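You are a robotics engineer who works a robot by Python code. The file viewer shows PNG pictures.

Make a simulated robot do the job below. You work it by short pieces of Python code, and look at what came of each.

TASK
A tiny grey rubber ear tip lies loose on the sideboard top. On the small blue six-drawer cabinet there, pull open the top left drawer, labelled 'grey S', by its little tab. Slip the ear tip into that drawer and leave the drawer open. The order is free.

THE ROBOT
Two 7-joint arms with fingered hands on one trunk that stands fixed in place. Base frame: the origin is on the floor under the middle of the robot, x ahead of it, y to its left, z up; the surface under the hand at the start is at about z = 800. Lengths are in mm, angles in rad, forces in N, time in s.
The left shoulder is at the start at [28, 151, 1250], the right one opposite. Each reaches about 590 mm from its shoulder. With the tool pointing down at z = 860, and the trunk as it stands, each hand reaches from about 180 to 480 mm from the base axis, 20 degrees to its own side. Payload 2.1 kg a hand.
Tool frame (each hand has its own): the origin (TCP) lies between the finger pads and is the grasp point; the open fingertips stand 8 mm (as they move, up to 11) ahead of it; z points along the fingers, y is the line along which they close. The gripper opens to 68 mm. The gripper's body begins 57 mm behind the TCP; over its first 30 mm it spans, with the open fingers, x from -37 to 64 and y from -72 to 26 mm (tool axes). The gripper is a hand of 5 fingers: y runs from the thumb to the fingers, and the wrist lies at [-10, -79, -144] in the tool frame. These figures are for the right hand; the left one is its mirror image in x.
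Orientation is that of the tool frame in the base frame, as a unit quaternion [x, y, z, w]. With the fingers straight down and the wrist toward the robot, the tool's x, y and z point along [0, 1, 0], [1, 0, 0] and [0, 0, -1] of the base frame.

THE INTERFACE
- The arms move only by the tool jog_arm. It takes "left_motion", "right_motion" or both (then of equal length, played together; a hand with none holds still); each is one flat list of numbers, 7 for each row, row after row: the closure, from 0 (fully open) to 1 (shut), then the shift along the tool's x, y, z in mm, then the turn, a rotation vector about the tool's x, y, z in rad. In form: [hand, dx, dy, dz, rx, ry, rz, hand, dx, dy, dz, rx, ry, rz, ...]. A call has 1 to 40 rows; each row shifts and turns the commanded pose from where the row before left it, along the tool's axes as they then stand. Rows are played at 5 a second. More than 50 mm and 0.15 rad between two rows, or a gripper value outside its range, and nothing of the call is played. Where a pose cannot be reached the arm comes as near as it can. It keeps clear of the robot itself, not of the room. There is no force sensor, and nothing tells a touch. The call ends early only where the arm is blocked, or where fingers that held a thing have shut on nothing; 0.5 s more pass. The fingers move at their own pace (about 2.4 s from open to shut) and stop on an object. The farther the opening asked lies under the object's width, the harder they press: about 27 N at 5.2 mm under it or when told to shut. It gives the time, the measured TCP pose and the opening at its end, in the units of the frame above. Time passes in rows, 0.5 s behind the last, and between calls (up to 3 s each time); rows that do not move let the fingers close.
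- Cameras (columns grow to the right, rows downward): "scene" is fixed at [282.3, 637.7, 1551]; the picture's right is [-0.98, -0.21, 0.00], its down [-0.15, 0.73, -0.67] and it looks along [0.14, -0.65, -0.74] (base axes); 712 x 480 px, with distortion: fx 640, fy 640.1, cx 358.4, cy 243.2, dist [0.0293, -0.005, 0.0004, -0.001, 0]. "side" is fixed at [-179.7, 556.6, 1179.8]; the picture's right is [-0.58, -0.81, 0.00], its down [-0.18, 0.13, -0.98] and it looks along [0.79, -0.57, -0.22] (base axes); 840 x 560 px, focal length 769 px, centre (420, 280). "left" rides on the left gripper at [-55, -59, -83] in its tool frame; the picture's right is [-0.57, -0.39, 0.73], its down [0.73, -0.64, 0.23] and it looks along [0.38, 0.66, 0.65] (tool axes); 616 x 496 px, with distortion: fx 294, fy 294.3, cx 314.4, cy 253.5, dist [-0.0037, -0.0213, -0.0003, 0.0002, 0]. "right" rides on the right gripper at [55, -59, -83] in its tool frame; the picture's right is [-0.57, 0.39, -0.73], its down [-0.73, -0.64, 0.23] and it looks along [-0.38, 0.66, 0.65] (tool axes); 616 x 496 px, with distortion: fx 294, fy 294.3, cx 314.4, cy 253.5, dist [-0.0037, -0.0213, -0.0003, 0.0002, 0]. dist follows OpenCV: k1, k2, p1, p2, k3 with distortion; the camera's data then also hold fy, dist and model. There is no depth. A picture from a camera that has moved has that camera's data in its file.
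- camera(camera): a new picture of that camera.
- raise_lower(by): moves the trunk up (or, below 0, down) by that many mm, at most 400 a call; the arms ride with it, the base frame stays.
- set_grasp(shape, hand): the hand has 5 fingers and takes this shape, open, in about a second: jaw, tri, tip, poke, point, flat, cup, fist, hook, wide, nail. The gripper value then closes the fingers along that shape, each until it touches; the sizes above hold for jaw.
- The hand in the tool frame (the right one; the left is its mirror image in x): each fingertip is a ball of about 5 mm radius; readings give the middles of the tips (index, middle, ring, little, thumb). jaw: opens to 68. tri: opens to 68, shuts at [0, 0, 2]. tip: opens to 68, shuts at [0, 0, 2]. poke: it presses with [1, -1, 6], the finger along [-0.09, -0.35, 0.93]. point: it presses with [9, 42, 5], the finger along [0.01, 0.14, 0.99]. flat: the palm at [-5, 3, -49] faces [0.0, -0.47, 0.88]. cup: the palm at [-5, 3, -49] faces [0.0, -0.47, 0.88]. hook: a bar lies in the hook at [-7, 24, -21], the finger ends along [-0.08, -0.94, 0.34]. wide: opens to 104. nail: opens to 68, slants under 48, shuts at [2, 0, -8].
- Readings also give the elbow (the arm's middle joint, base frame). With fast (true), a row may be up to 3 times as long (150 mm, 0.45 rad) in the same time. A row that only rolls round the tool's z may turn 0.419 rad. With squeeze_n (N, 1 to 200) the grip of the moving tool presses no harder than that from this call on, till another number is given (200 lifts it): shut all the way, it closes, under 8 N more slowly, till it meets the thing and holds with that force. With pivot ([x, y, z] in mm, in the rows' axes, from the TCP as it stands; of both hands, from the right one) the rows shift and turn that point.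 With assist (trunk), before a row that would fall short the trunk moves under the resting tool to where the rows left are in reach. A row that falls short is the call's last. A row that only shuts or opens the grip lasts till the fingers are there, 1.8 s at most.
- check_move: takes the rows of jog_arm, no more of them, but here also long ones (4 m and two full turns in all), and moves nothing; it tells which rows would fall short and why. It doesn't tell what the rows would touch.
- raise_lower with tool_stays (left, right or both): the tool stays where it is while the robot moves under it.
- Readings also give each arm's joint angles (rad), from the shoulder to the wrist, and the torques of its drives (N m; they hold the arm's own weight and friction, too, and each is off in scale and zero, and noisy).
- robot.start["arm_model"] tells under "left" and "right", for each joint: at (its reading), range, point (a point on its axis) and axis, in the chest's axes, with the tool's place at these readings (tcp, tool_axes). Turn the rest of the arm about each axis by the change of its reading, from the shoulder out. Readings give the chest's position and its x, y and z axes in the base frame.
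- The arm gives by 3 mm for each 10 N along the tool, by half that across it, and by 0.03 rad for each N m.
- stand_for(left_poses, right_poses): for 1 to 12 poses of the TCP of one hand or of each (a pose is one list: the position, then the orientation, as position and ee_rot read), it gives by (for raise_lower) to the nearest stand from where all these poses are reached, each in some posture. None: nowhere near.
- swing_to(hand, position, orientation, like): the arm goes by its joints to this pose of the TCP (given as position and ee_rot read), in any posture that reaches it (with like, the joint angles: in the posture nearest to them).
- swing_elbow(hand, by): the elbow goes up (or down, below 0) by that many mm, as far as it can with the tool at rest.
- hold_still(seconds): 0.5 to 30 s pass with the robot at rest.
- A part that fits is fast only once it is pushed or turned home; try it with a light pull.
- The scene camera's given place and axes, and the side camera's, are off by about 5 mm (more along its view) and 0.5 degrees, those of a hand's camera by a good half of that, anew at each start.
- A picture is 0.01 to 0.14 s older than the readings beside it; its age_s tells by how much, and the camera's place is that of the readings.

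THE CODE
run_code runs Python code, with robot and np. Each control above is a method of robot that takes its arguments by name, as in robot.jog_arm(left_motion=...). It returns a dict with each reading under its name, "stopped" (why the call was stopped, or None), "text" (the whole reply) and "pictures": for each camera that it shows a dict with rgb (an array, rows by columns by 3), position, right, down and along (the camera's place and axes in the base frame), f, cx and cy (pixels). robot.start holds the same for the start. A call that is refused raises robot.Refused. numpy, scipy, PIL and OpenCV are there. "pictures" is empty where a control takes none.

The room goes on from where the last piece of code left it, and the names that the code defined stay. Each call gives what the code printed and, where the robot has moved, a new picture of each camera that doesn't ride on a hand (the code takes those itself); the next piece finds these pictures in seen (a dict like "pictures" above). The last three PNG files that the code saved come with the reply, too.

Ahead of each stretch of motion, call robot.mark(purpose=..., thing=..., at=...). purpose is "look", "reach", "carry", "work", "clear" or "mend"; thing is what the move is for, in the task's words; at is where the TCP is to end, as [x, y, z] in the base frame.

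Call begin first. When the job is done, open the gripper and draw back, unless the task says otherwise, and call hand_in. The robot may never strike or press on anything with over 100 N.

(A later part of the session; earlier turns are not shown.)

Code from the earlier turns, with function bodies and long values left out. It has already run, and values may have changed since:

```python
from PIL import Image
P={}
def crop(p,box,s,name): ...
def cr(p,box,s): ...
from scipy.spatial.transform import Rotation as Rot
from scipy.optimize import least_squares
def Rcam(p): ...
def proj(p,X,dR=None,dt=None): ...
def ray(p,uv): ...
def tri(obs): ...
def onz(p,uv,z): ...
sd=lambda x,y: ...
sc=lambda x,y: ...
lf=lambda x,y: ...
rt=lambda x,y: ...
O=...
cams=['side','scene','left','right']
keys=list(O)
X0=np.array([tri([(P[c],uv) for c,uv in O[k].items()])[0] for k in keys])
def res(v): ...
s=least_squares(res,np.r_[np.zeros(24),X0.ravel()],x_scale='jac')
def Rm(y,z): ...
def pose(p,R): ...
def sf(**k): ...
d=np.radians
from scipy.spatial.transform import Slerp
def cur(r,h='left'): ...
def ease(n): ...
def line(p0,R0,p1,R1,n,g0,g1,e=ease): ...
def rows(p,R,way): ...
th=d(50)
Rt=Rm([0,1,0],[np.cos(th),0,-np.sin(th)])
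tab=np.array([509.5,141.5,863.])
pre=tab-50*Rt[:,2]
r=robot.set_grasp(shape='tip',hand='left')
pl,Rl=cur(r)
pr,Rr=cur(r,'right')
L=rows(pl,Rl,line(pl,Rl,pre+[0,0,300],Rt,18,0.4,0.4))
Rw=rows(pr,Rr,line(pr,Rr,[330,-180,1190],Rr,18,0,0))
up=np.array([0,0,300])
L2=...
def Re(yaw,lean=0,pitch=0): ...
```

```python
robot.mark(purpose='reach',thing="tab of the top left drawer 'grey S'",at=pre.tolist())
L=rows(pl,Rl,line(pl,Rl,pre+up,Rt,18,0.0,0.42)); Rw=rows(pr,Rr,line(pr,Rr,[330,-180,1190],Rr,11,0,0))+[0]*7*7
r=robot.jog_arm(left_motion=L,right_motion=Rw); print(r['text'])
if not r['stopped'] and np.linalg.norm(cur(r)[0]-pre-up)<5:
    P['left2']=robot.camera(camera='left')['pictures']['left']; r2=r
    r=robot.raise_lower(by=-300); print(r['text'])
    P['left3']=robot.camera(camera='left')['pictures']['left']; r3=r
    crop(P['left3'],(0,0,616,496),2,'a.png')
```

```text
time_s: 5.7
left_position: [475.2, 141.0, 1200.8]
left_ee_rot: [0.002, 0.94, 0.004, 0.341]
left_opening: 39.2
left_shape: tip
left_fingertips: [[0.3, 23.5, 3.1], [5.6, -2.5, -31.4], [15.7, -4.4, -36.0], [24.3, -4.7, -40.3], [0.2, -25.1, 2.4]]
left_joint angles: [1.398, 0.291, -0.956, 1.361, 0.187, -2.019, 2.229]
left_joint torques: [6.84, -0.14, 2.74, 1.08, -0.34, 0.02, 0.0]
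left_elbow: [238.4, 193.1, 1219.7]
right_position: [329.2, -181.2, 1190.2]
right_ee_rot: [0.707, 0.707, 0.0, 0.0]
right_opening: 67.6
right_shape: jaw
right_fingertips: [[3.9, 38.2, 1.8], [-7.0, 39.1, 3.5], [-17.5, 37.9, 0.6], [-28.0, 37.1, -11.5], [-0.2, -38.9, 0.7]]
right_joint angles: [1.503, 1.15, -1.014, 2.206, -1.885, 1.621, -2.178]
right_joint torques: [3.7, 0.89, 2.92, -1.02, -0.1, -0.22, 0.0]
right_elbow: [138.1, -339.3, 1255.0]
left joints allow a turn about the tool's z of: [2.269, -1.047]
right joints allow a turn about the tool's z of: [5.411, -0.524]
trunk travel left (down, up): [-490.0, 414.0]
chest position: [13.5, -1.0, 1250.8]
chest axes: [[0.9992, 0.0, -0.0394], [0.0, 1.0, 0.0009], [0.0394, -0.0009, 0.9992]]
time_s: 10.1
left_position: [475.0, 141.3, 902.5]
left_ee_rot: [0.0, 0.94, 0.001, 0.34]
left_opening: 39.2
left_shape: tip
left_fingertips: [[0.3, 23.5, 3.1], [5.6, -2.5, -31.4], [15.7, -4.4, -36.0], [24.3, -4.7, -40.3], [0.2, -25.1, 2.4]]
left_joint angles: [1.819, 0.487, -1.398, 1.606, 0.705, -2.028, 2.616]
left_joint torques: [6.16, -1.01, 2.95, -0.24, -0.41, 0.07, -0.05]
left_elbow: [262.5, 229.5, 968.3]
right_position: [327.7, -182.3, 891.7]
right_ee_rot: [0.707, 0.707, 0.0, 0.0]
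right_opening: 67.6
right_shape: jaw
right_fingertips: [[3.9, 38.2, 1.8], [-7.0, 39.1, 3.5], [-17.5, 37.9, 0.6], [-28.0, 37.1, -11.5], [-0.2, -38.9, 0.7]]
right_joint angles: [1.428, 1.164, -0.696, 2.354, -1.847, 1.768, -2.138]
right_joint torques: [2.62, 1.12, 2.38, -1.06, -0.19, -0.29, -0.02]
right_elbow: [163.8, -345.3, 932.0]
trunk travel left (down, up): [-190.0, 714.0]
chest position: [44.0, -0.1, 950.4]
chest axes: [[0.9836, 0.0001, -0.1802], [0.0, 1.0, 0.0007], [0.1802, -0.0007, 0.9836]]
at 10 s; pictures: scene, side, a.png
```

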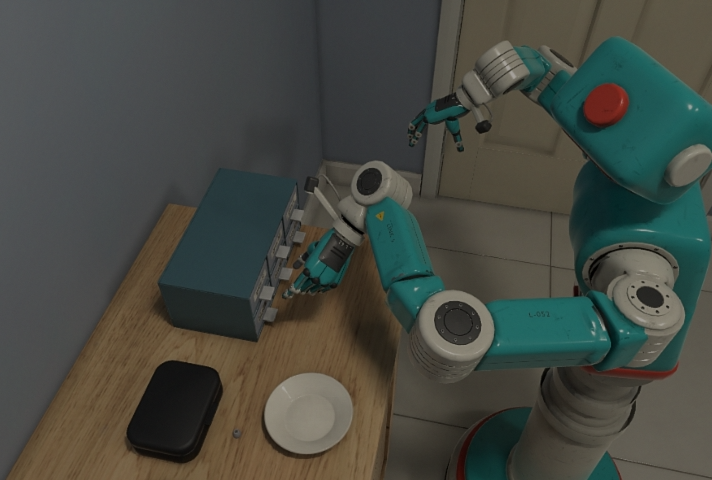

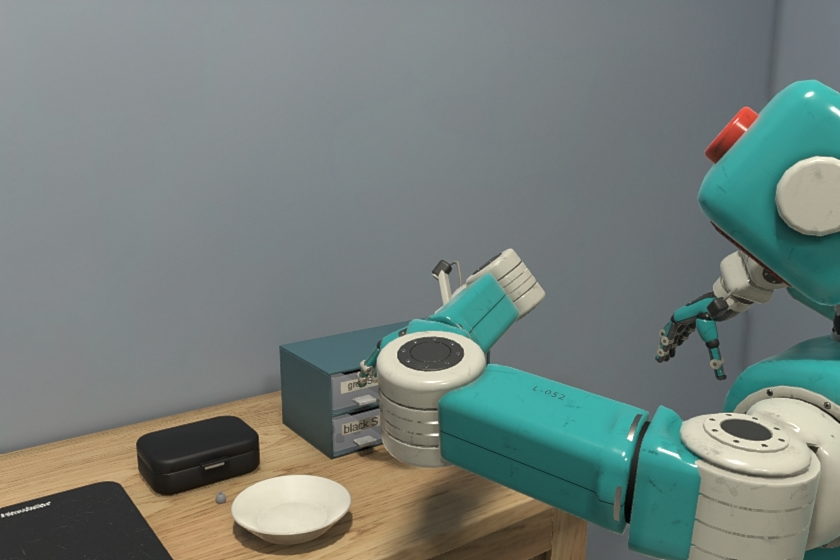

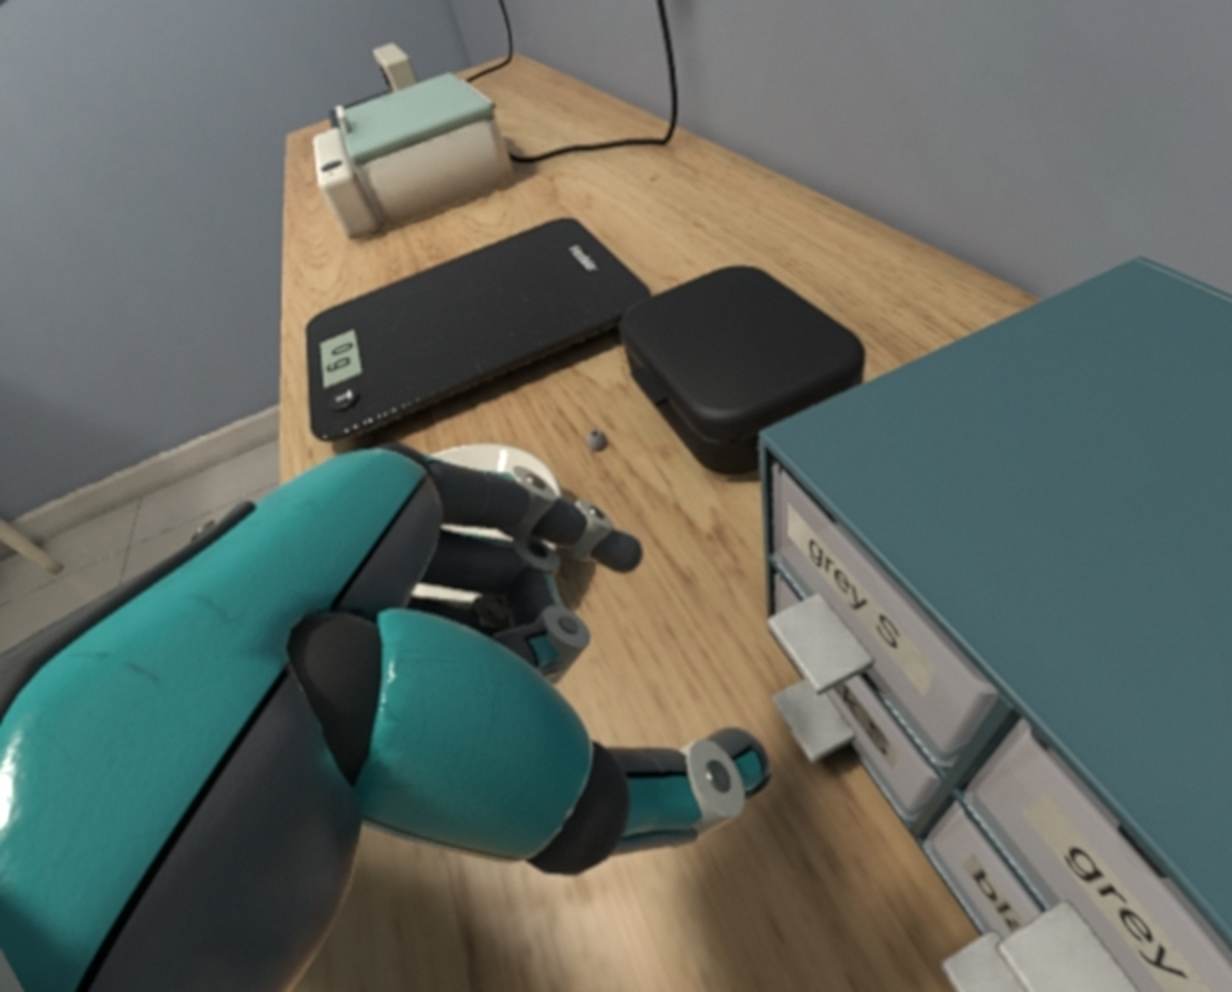

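```python
crop(P['left3'],(280,200,480,400),6,'a.png')
print(proj(P['left2'],[[510,141,863],[501,315,803],[519,-48,898],[641,180,899]]))
crop(P['left2'],(300,230,616,496),4,'b.png')
P['scene3']=seen['scene'];P['side3']=seen['side']
Image.fromarray(np.hstack([cr(seen['scene'],(250,250,350,350),7),cr(seen['side'],(320,340,420,440),7)])).save('c.png')
p,R=cur(r3)
F=np.array(r3['left_fingertips'])@R.T+p
print((proj(P['left3'],F[[0,4]])-[280,200])*6,(proj(P['scene3'],F[[0,4]])-[250,250])*7,(proj(P['side3'],F[[0,4]])-[320,340])*7+[700,0])
print(robot.check_move(left_motion=rows(p,R,line(p,R,tab,Rt,4,.42,.42)+line(tab,Rt,tab-[100,0,0],Rt,10,.42,.42,lambda n:np.arange(1,n+1)/n)))['text'])
```

```text
[[398.15667536 436.81711789]
 [337.74559259 344.296055  ]
 [511.28269227 608.28581708]
 [468.06832377 350.61798223]]
[[198.82075626 416.14884593]
 [524.12667732 997.50766146]] [[258.07230333 290.77131111]
 [331.73788175  90.78855553]] [[ 976.39920668  306.05838583]
 [1247.52340596  239.84733993]]
left hand would fall short: row 14 (row 14: joint 6, 7 at its end (1 is at the shoulder); short by 11.0 mm and 0.0 rad; another posture of the arm reaches the last pose; with assist the robot looks for a place from which the rows are in reach)
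left fingertips at the last pose, as now bent (base frame): [[412.0, 166.0, 858.0], [385.0, 139.0, 880.0], [375.0, 137.0, 878.0], [365.0, 137.0, 876.0], [411.0, 117.0, 859.0]]
at 10 s; pictures: scene, side, a.png, b.png, c.png
```

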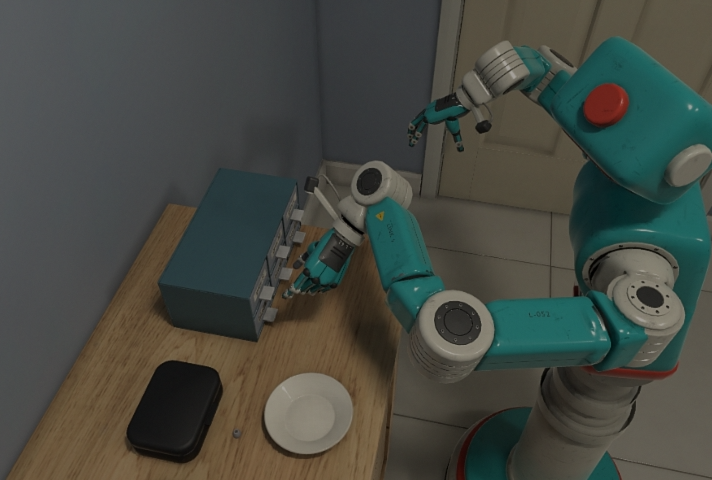

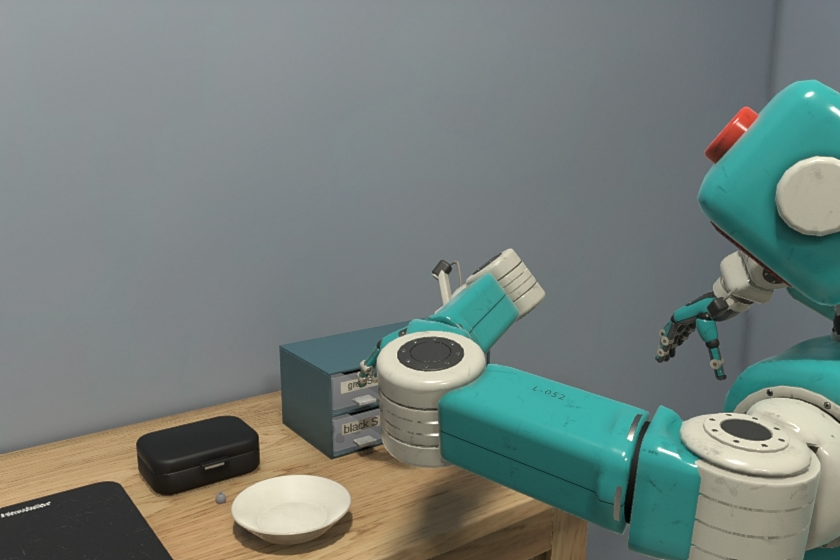

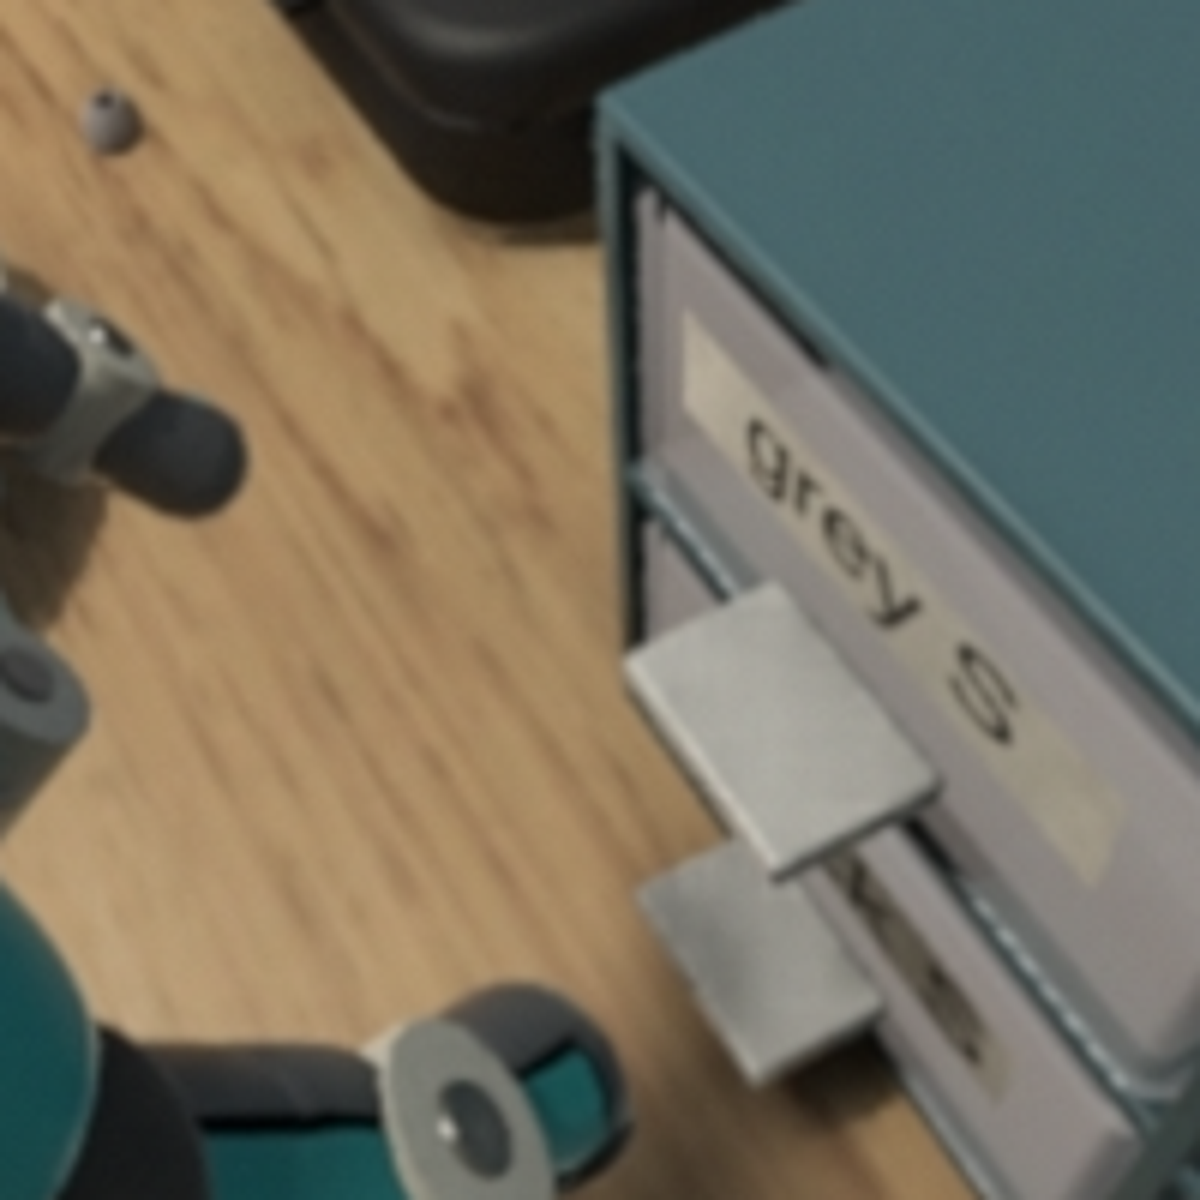

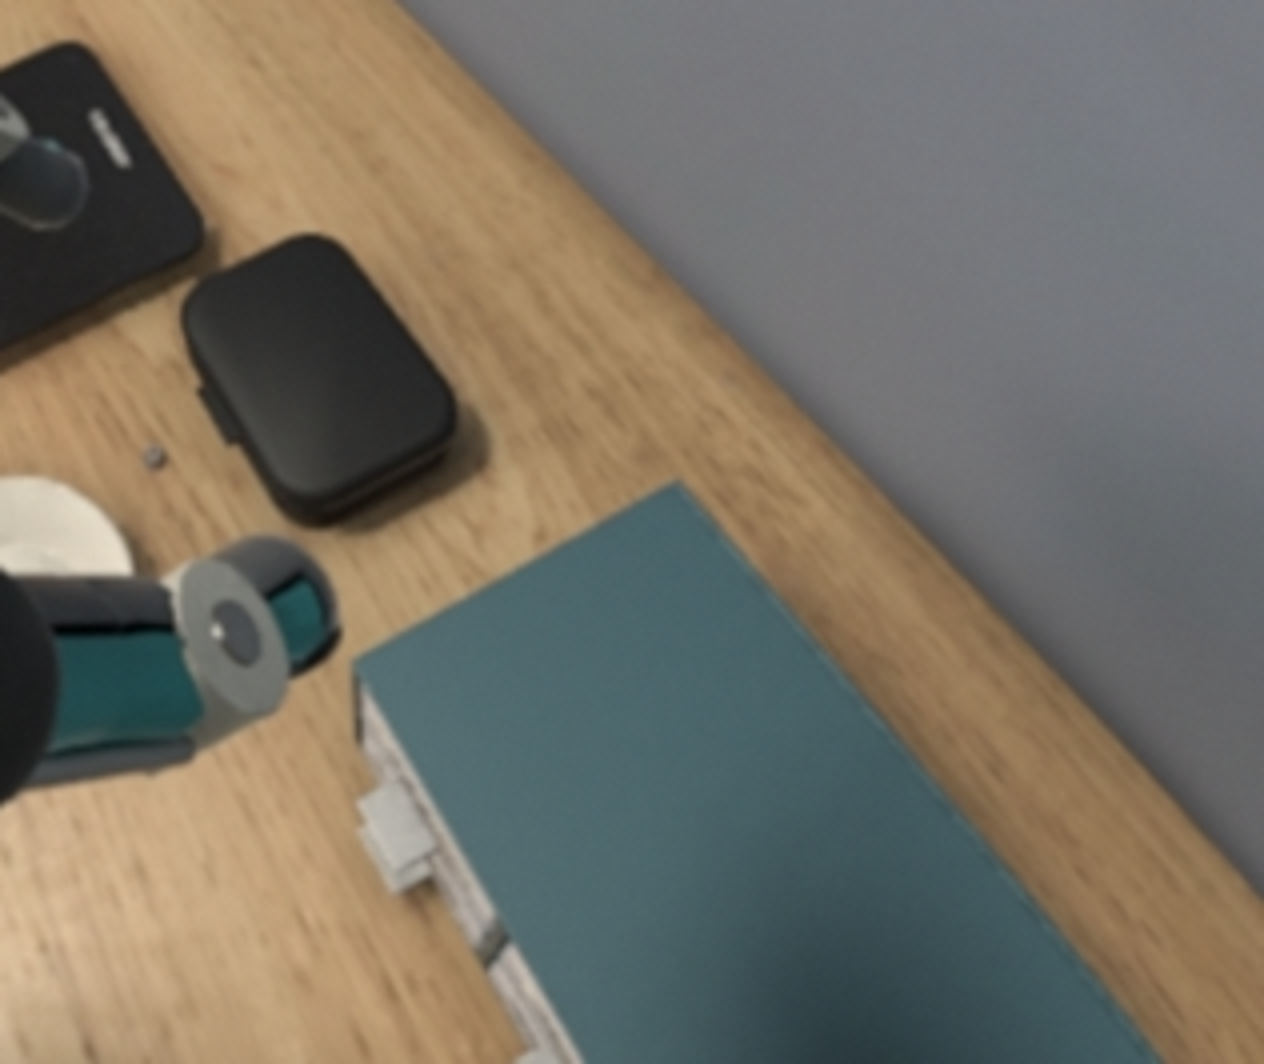

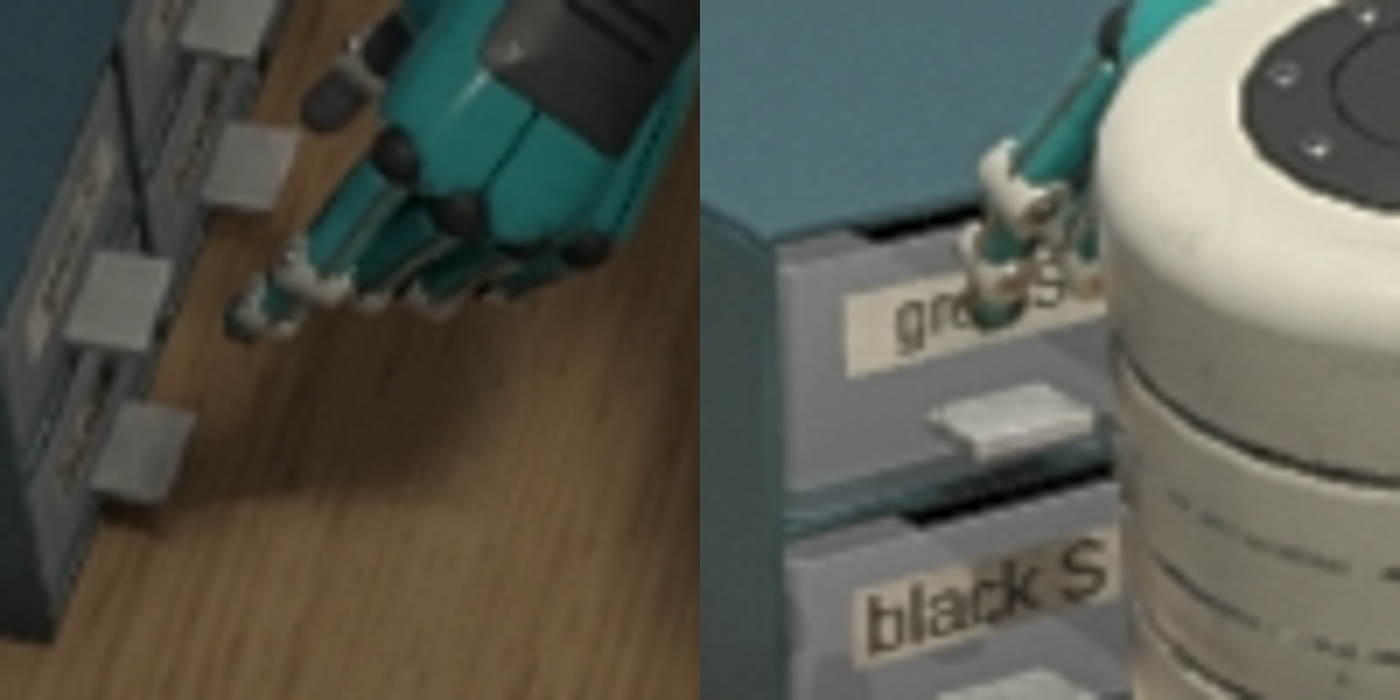

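```python
l3=lambda x,y:np.array([280+x/6,200+y/6]); l2=lambda x,y:np.array([300+x/4,230+y/4])
O['TFL'].update(left3=l3(597,97),left2=l2(353,662)); O['TBL'].update(left3=np.array([1140,256])/2,left2=l2(681,480))
O['ear'].update(left3=l3(111,122),left2=l2(155,457))
O['t1_bl'].update(left3=l3(778,579),left2=l2(394,777)); O['t1_br'].update(left3=l3(941,778),left2=l2(432,843))
O['t1_fl'].update(left3=l3(623,660),left2=l2(357,800)); O['t1_fr'].update(left3=l3(777,870),left2=l2(394,867))
O['tab1'].update(left3=l3(776,716)); O['tab4'].update(left3=l3(759,945))
O['idx3']=dict(left3=l3(188,460),scene=np.array([250+245/7,250+318/7]),side=np.array([320+297/7,340+305/7]))
O['thb3']=dict(left3=l3(530,1075),scene=np.array([250+324/7,250+108/7]))
PRI={'idx3':(F[0],0.7),'thb3':(F[4],0.9)}
def bundle(show=True):
    keys=list(O); shots=sorted({c for o in O.values() for c in o if c.startswith('left')})
    X0=np.array([PRI[k][0] if k in PRI else tri([(P[c],uv) for c,uv in O[k].items()])[0] for k in keys]); ns=len(shots)
    def res(v,det=False):
        C=v[:24].reshape(4,6); S=v[24:24+6*ns].reshape(-1,6); X=v[24+6*ns:].reshape(-1,3); r=[];D={}
        for i,c in enumerate(cams):
            s=1 if i<2 else 0.6
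            r+=list(C[i,:3]/(0.006*s))+list(C[i,3:]/(np.array([3.5,3.5,6])*s))
        r+=list((S/([0.0015]*3+[0.4]*3)).ravel())
        for k,x in zip(keys,X):
            if k in PRI: r+=list((x-PRI[k][0])/PRI[k][1])
            for c,uv in O[k].items():
                e=C[2]+S[shots.index(c)] if c in shots else C[cams.index(c)]
                q=proj(P[c],x,e[:3],e[3:])[0]-uv; r+=list(q/0.5); D.setdefault(k,{})[c]=q.round(1).tolist()
        return D if det else np.array(r)
    s=least_squares(res,np.r_[np.zeros(24+6*ns),X0.ravel()],x_scale='jac')
    X=dict(zip(keys,s.x[24+6*ns:].reshape(-1,3))); C=s.x[:24].reshape(4,6); D=res(s.x,True)
    if show:
        np.set_printoptions(suppress=True); print(s.cost);print(C.round(4)); print(shots,s.x[24:24+6*ns].reshape(-1,6).round(4))
        for k in keys: print(k,X[k].round(1),D[k], (X[k]-PRI[k][0]).round(1) if k in PRI else '')
    return X,C
X,C=bundle()
```

```text
39.22089744347447
[[-0.0003  0.0022 -0.0013 -1.7158  1.7088  2.225 ]
 [-0.0016 -0.0008  0.0027  0.7922 -3.1449  3.474 ]
 [ 0.0032  0.0002 -0.0001  0.2515 -2.9326  1.8145]
 [-0.0019 -0.0018 -0.0007  0.7769 -2.5286 -2.1103]]
['left', 'left2', 'left3'] [[-0.001   0.0001  0.0006 -0.0446 -0.1285 -0.1134]
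 [ 0.0025  0.      0.0004  0.0145  0.3191 -0.2272]
 [-0.0009 -0.0001 -0.0011  0.0393 -0.297   0.363 ]]
TFL [520.1 179.9 900.6] {'side': [0.1, -0.4], 'scene': [-0.4, -0.3], 'left': [0.3, 0.3], 'right': [-0.6, -0.3], 'left3': [0.5, 0.2], 'left2': [-0.7, -0.1]} 
TFR [521.1 -47.4 900.4] {'side': [-0.0, -0.2], 'scene': [-0.2, 0.5], 'left': [0.5, -0.1], 'right': [0.2, -0.3]} 
TBL [642.5 180.3 900.8] {'side': [0.3, 0.1], 'scene': [-0.4, 0.1], 'left': [-0.5, -0.5], 'right': [-0.0, 0.3], 'left3': [0.2, 0.1], 'left2': [-1.0, -0.1]} 
TBR [643.1 -46.7 901.6] {'side': [0.1, -0.2], 'scene': [-0.2, 0.2], 'right': [-0.1, 0.2]} 
BFL [521.  180.  800.7] {'side': [-0.3, -0.2], 'scene': [-0.1, 0.1], 'left': [0.4, 0.2], 'right': [0.1, 0.1]} 
BFR [521.7 -47.1 800.6] {'side': [-0.1, 0.0], 'left': [0.0, -0.1], 'right': [-0.1, 0.1]} 
BBL [642.7 180.5 802.4] {'side': [0.2, -0.1], 'scene': [-0.1, 0.2]} 
tab1 [511.9 141.9 865.7] {'side': [-0.1, 0.3], 'scene': [0.3, -0.0], 'left': [0.0, -0.3], 'right': [0.2, -0.1], 'left3': [-0.1, -0.1]} 
tab2 [511.6  66.8 865.9] {'side': [0.2, 0.1], 'scene': [0.5, 0.1], 'left': [-0.6, -0.2], 'right': [0.1, 0.1]} 
tab3 [512.2  -8.4 865.6] {'side': [-0.2, 0.1], 'scene': [0.1, -0.0], 'left': [-0.2, -0.1], 'right': [-0.0, 0.2]} 
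tab4 [512.  141.7 816.6] {'side': [-0.0, 0.2], 'scene': [-0.0, -0.3], 'left': [-0.1, 0.2], 'right': [0.3, -0.4], 'left3': [-0.2, 0.2]} 
tab5 [511.8  66.6 816.7] {'side': [0.1, 0.1], 'scene': [-0.0, -0.2], 'left': [-0.0, 0.1], 'right': [-0.0, -0.1]} 
tab6 [512.6  -8.8 816. ] {'side': [-0.0, -0.0], 'scene': [0.1, -0.1], 'left': [-0.1, 0.2], 'right': [0.2, 0.1]} 
ear [502.8 314.3 803.5] {'side': [0.2, 0.1], 'scene': [-0.0, -0.1], 'left': [0.0, 0.1], 'left3': [0.1, -0.1], 'left2': [-0.1, -0.3]} 
t1_bl [519.6 152.7 865.2] {'side': [-0.3, -0.0], 'scene': [-0.1, -0.9], 'left': [0.2, 0.7], 'right': [-0.2, 0.3], 'left3': [-0.2, 0.1], 'left2': [0.8, -0.4]} 
t1_br [519.3 131.3 866.2] {'side': [0.1, -0.1], 'scene': [-0.3, -0.1], 'left': [-0.2, 0.5], 'right': [-0.1, 0.6], 'left3': [-0.4, -0.3], 'left2': [1.1, 0.6]} 
t1_fl [504.2 152.5 865.2] {'side': [-0.3, 0.3], 'scene': [0.2, -0.1], 'left': [0.0, -0.8], 'right': [-0.1, -0.2], 'left3': [0.1, 0.0], 'left2': [-0.3, -0.0]} 
t1_fr [504.4 131.1 865.8] {'side': [-0.2, 0.3], 'scene': [0.2, 0.4], 'left': [0.2, -0.5], 'right': [0.4, -0.5], 'left3': [-0.2, -0.3], 'left2': [0.1, 0.9]} 
idx3 [476.4 165.3 899.5] {'left3': [0.2, -0.1], 'scene': [0.5, 0.2], 'side': [0.2, -0.3]} [-0.4  0.4 -0.5]
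thb3 [476.3 115.6 900.9] {'left3': [-0.0, 0.0], 'scene': [-0.1, 0.3]} [-0.1 -0.6  0.5]
at 10 s; pictures: none, as the robot has not moved
```

```python
g=np.array([508.8,142.3,865.6])
robot.mark(purpose='reach',thing="tab of the top left drawer 'grey S'",at=g.tolist())
p,R=cur(r)
r=robot.jog_arm(left_motion=rows(p,R,line(p,R,g,Rt,7,.42,.47))); print(r['text'])
P['left4']=robot.camera(camera='left')['pictures']['left']; r4=r
crop(P['left4'],(250,220,450,420),6,'a.png')
s1=robot.camera(camera='scene')['pictures']['scene']; s2=robot.camera(camera='side')['pictures']['side']
Image.fromarray(np.hstack([cr(s1,(230,250,330,350),7),cr(s2,(320,350,420,450),7)])).save('c.png')
p,R=cur(r); print(np.array(r['left_fingertips'])@R.T+p)
```

```text
time_s: 11.8
left_position: [510.3, 142.6, 864.9]
left_ee_rot: [0.001, 0.939, 0.002, 0.343]
left_opening: 36.3
left_shape: tip
left_fingertips: [[0.1, 23.4, 3.5], [5.6, -2.5, -31.4], [15.7, -4.4, -36.0], [24.3, -4.7, -40.3], [0.3, -22.3, 2.1]]
left_joint angles: [1.737, 0.407, -1.447, 1.374, 0.609, -1.843, 2.588]
left_joint torques: [6.88, -0.27, 2.88, 0.6, -0.35, -0.03, -0.06]
left_elbow: [270.7, 216.1, 949.5]
right_position: [327.6, -181.9, 889.9]
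right_ee_rot: [0.707, 0.707, 0.0, 0.0]
right_opening: 67.6
right_shape: jaw
right_fingertips: [[3.9, 38.2, 1.8], [-7.0, 39.1, 3.5], [-17.5, 37.9, 0.6], [-28.0, 37.1, -11.5], [-0.2, -38.9, 0.7]]
right_joint angles: [1.426, 1.164, -0.698, 2.354, -1.848, 1.766, -2.138]
right_joint torques: [2.94, 1.52, 2.58, -0.97, -0.13, -0.24, -0.01]
right_elbow: [161.2, -344.2, 932.5]
left joints allow a turn about the tool's z of: [4.363, -1.222]
trunk travel left (down, up): [-190.0, 714.0]
chest position: [44.1, -0.2, 950.4]
chest axes: [[0.9836, 0.0002, -0.1803], [0.0, 1.0, 0.0009], [0.1803, -0.0008, 0.9836]]
[[512.4913555  166.01084278 862.26363857]
 [485.77802757 140.02177811 885.28616295]
 [475.09010191 138.14051182 882.28464961]
 [465.74318389 137.85527305 880.02771312]
 [511.41292108 120.30764978 863.00196723]]
at 12 s; pictures: scene, side, a.png, c.png
```

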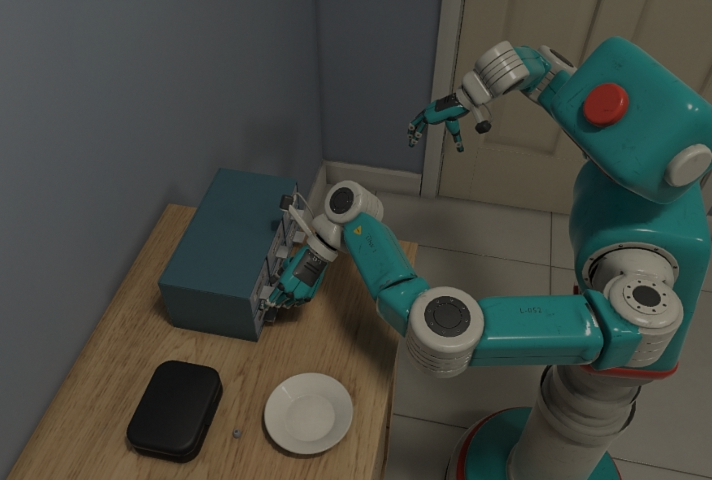

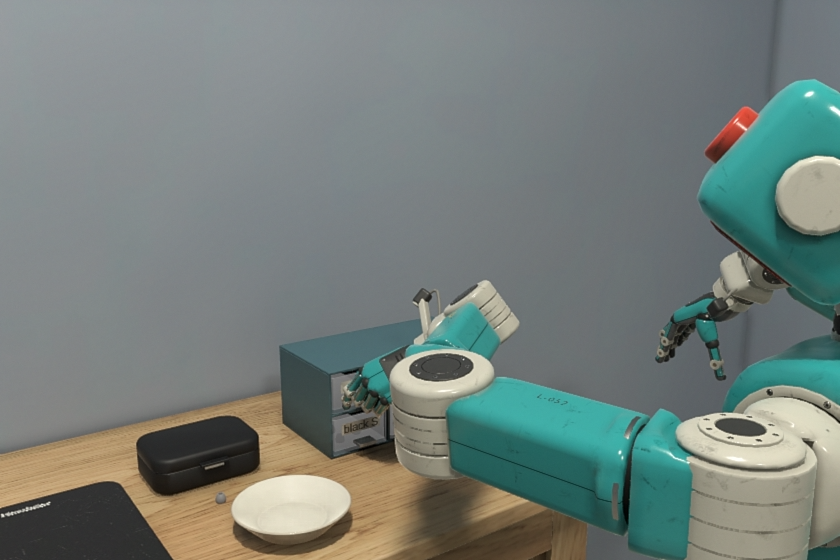

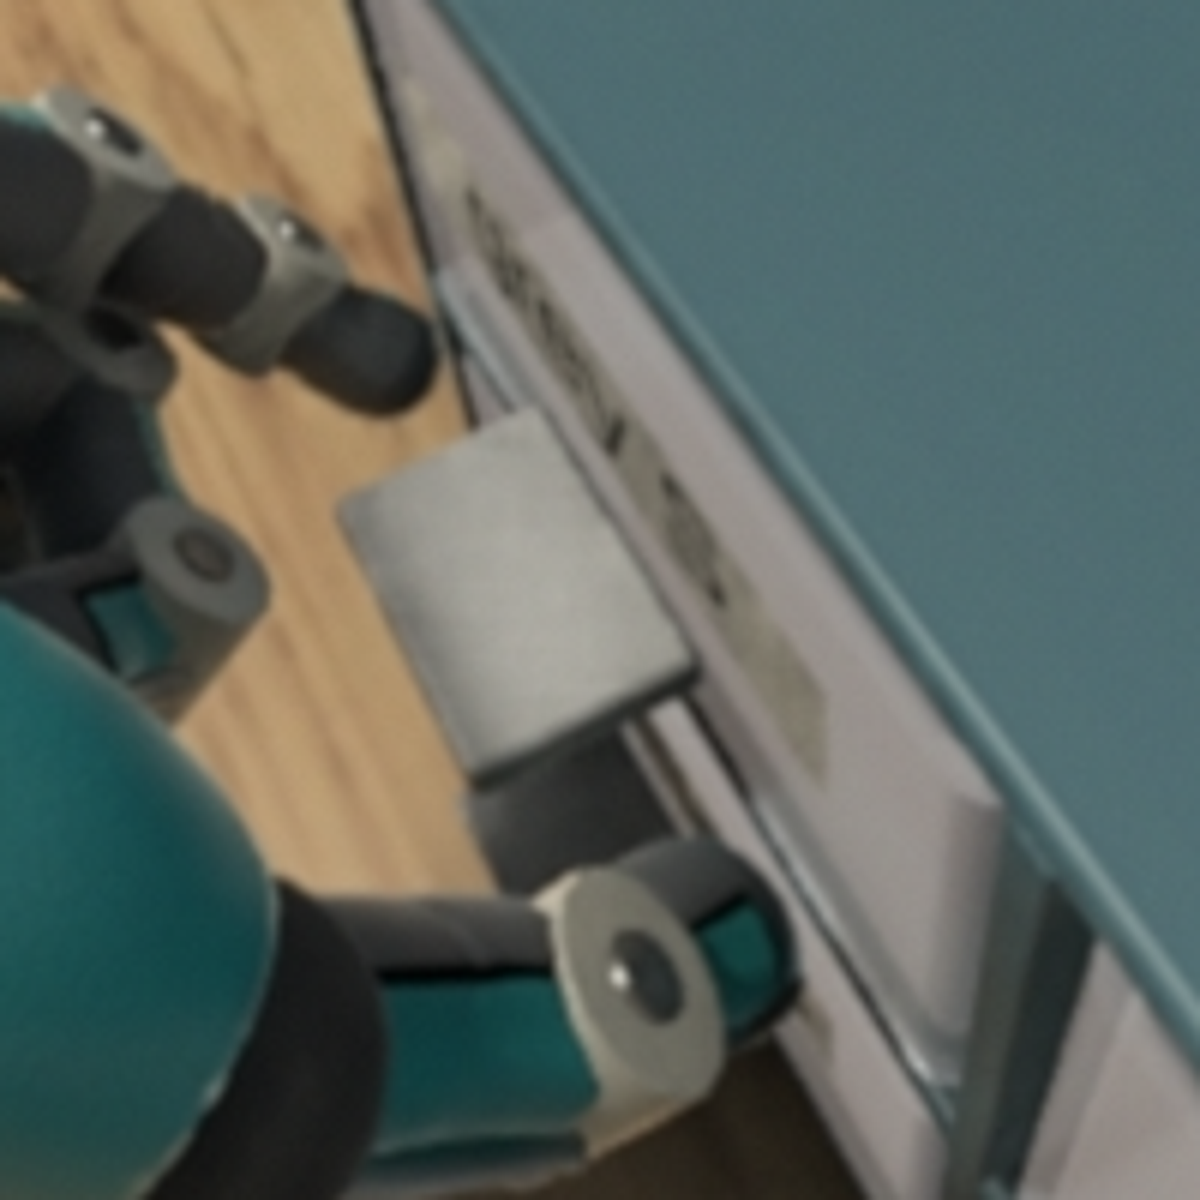

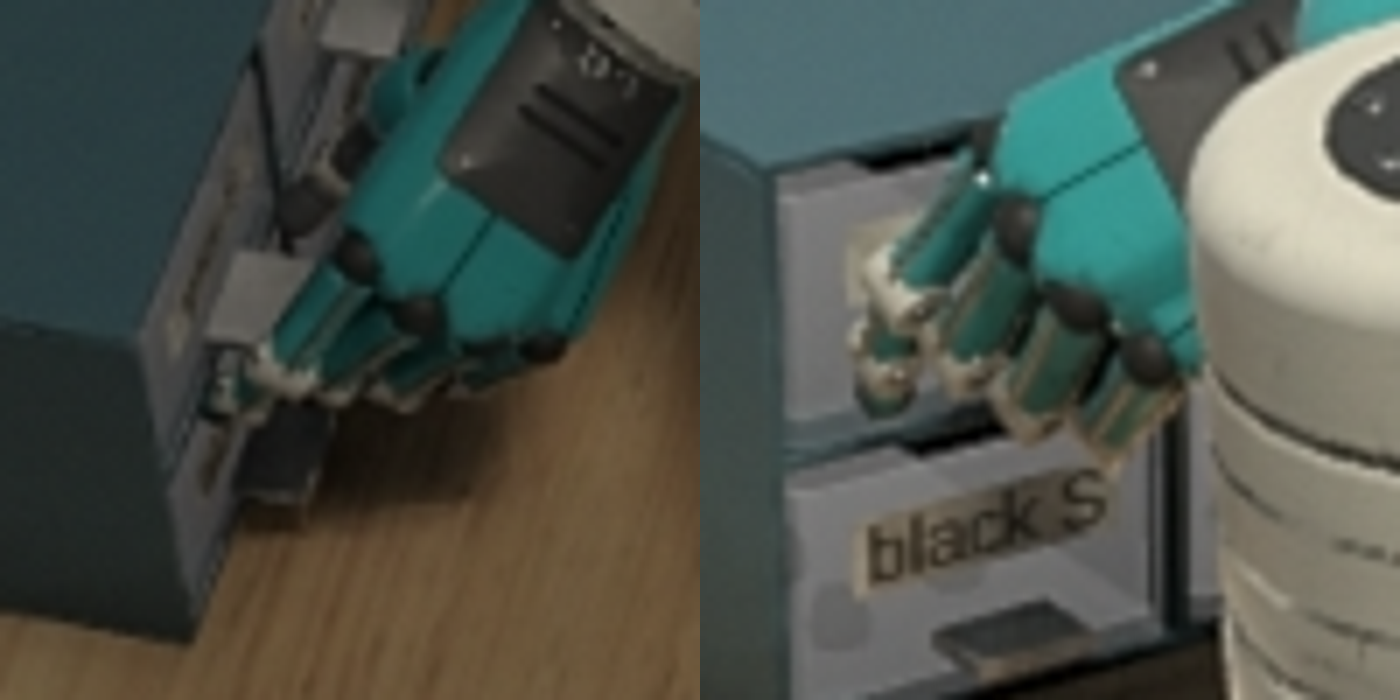

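```python
def pj(p,Xs,name):
    e=C[cams.index(name)]; return proj(p,Xs,e[:3],e[3:])
print((pj(P['left4'],[X[k] for k in ['t1_bl','t1_br','t1_fl','t1_fr']],'left')-[250,220])*6)
robot.mark(purpose='reach',thing="tab of the top left drawer 'grey S'",at=[510,142,865])
dv=R.T@np.array([0,-0.8,0.3])
r=robot.jog_arm(left_motion=[0.6,*dv,0,0,0, 1,0,0,0,0,0,0],squeeze_n=12); print(r['text'])
def look(tag,box=(250,220,450,420),b1=(230,250,330,350),b2=(320,350,420,450)):
    P['left'+tag]=robot.camera(camera='left')['pictures']['left']
    crop(P['left'+tag],box,1200//(box[2]-box[0]),'a.png')
    P['scene'+tag]=s1=robot.camera(camera='scene')['pictures']['scene']; P['side'+tag]=s2=robot.camera(camera='side')['pictures']['side']
    k=700//(b1[2]-b1[0])
    Image.fromarray(np.hstack([cr(s1,b1,k),cr(s2,b2,k)])).save('c.png')
    p,R=cur(r); print('tips',(np.array(r['left_fingertips'])@R.T+p)[[0,4]].round(1))
look('5'); r5=r
```

```text
[[543.93979353 403.22943529]
 [699.25054169 653.41756277]
 [340.29891322 504.31592294]
 [476.48527345 773.89305215]]
time_s: 13.6
left_position: [510.0, 142.2, 865.0]
left_ee_rot: [0.001, 0.939, 0.002, 0.343]
left_opening: 17.8
left_shape: tip
left_fingertips: [[-1.9, 13.3, 2.0], [5.2, -2.0, -36.0], [15.8, -4.8, -41.1], [23.7, -4.9, -44.5], [-0.7, -13.2, 0.6]]
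left_joint angles: [1.733, 0.407, -1.447, 1.379, 0.609, -1.847, 2.59]
left_joint torques: [7.54, -0.63, 3.15, 0.44, -0.42, 0.07, -0.05]
left_elbow: [270.7, 216.1, 949.5]
right_position: [327.7, -181.7, 889.9]
right_ee_rot: [0.707, 0.707, 0.0, 0.0]
right_opening: 67.6
right_shape: jaw
right_fingertips: [[3.9, 38.2, 1.8], [-7.0, 39.1, 3.5], [-17.5, 37.9, 0.6], [-28.0, 37.1, -11.5], [-0.2, -38.9, 0.7]]
right_joint angles: [1.426, 1.164, -0.696, 2.354, -1.848, 1.766, -2.138]
right_joint torques: [3.05, 1.53, 2.64, -0.95, -0.14, -0.22, 0.0]
right_elbow: [161.2, -344.2, 932.5]
left joints allow a turn about the tool's z of: [4.363, -1.222]
trunk travel left (down, up): [-190.0, 714.0]
chest position: [44.2, -0.0, 950.4]
chest axes: [[0.9836, 0.0001, -0.1804], [0.0, 1.0, 0.0007], [0.1804, -0.0007, 0.9836]]
tips [[512.7 155.5 864.8]
 [510.9 129.  864.9]]
at 14 s; pictures: scene, side, a.png, c.png
```

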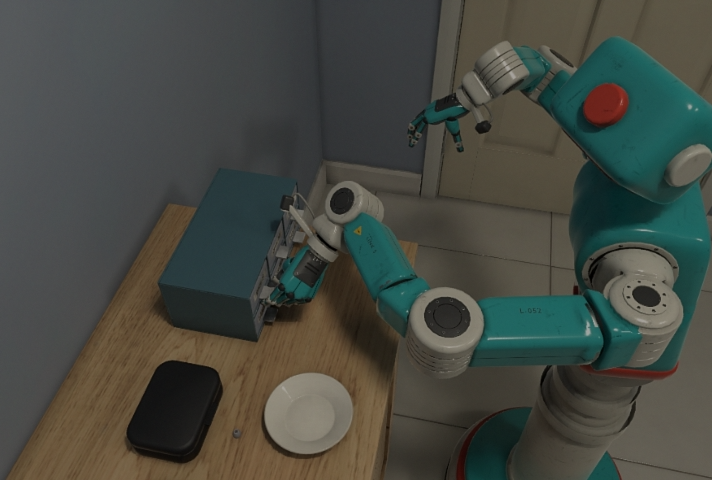

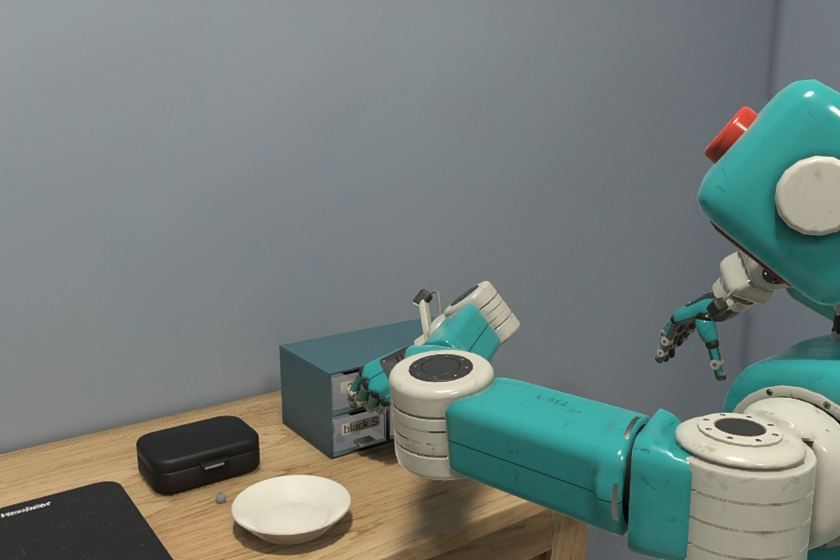

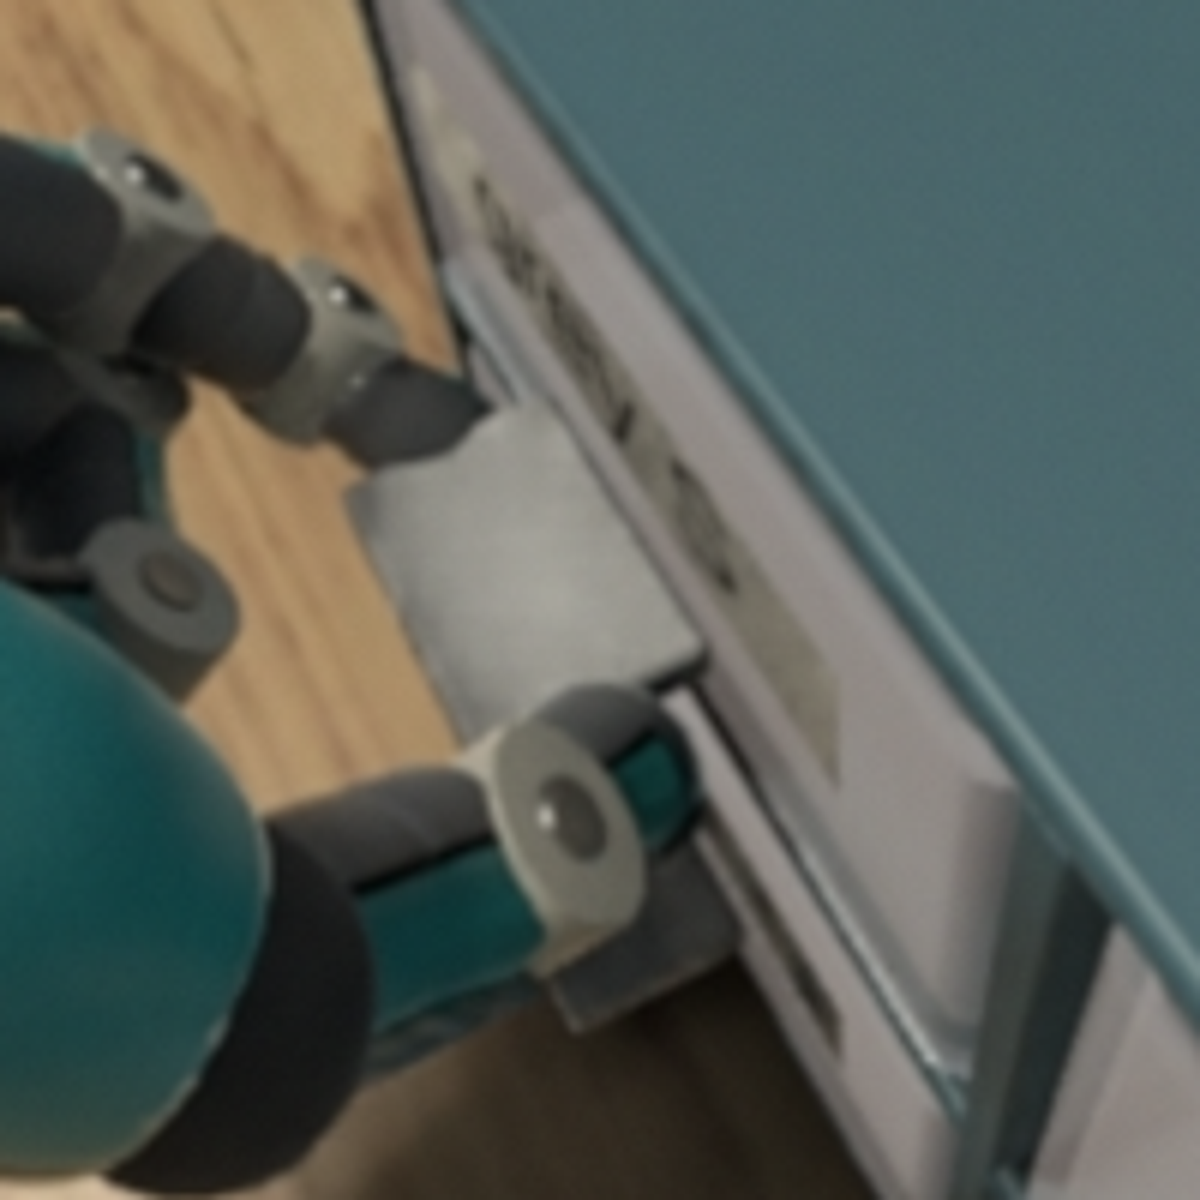

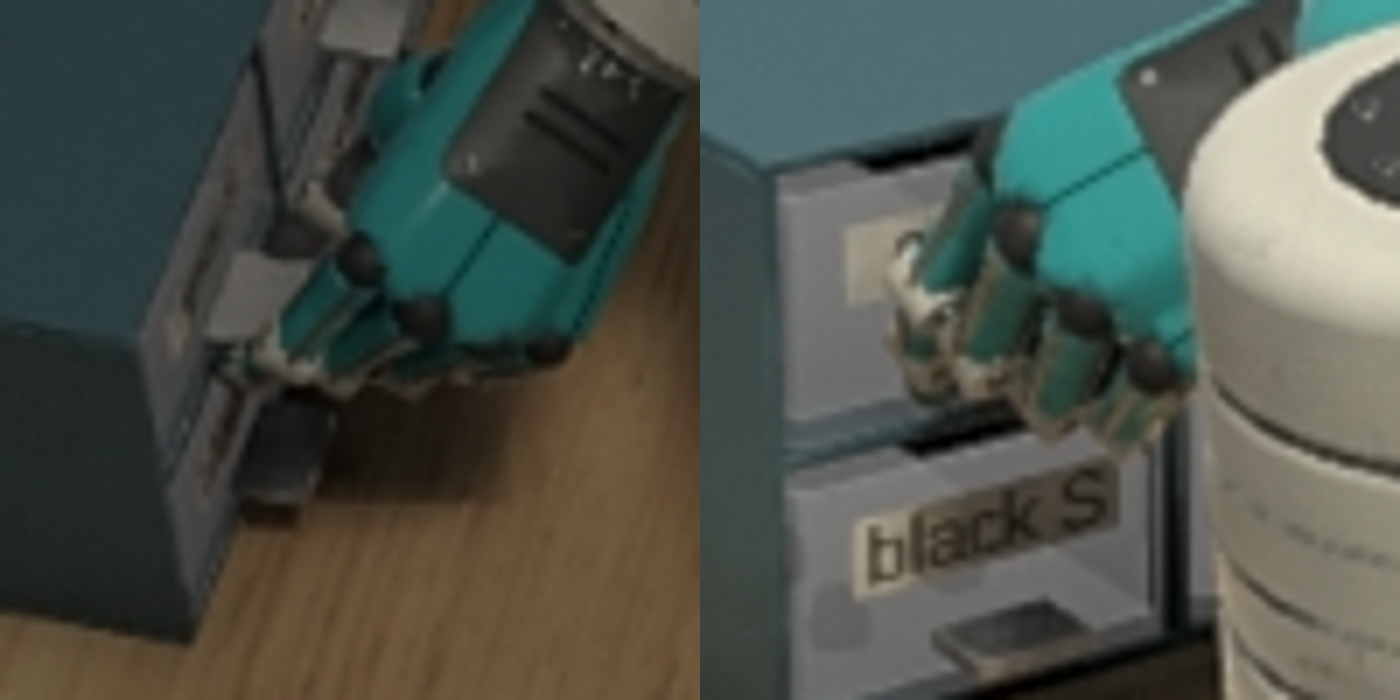

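```python
p,R=cur(r)
robot.mark(purpose='work',thing="top left drawer 'grey S'",at=(p-[50,0,0]).tolist())
r=robot.jog_arm(left_motion=rows(p,Rt,line(p,Rt,p-[50,0,0],Rt,10,1,1))); print(r['text'])
look('6',(216,96,616,496),(220,230,360,370),(300,330,440,470)); r6=r
```

```text
time_s: 16.7
left_position: [458.2, 141.4, 863.9]
left_ee_rot: [0.001, 0.939, 0.002, 0.343]
left_opening: 17.2
left_shape: tip
left_fingertips: [[-1.9, 13.3, 2.0], [5.8, -1.0, -38.7], [16.8, -2.6, -42.9], [24.7, -3.1, -45.8], [-1.6, -13.2, 1.9]]
left_joint angles: [1.738, 0.543, -1.47, 1.756, 0.693, -2.028, 2.765]
left_joint torques: [6.95, -1.34, 3.44, 0.16, -0.32, 0.21, -0.09]
left_elbow: [256.6, 242.1, 949.5]
right_position: [327.6, -181.5, 889.8]
right_ee_rot: [0.707, 0.707, 0.0, 0.0]
right_opening: 67.6
right_shape: jaw
right_fingertips: [[3.9, 38.2, 1.8], [-7.0, 39.1, 3.5], [-17.5, 37.9, 0.6], [-28.0, 37.1, -11.5], [-0.2, -38.9, 0.7]]
right_joint angles: [1.421, 1.166, -0.7, 2.356, -1.852, 1.761, -2.138]
right_joint torques: [3.05, 1.33, 2.54, -1.02, -0.13, -0.22, 0.0]
right_elbow: [161.2, -344.2, 932.5]
left joints allow a turn about the tool's z of: [2.618, -0.175]
trunk travel left (down, up): [-190.0, 714.0]
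chest position: [43.6, -1.3, 950.7]
chest axes: [[0.9838, 0.0001, -0.1793], [-0.0001, 1.0, 0.0004], [0.1793, -0.0004, 0.9838]]
tips [[460.9 154.7 863.7]
 [460.6 128.2 863.4]]
at 17 s; pictures: scene, side, a.png, c.png
```

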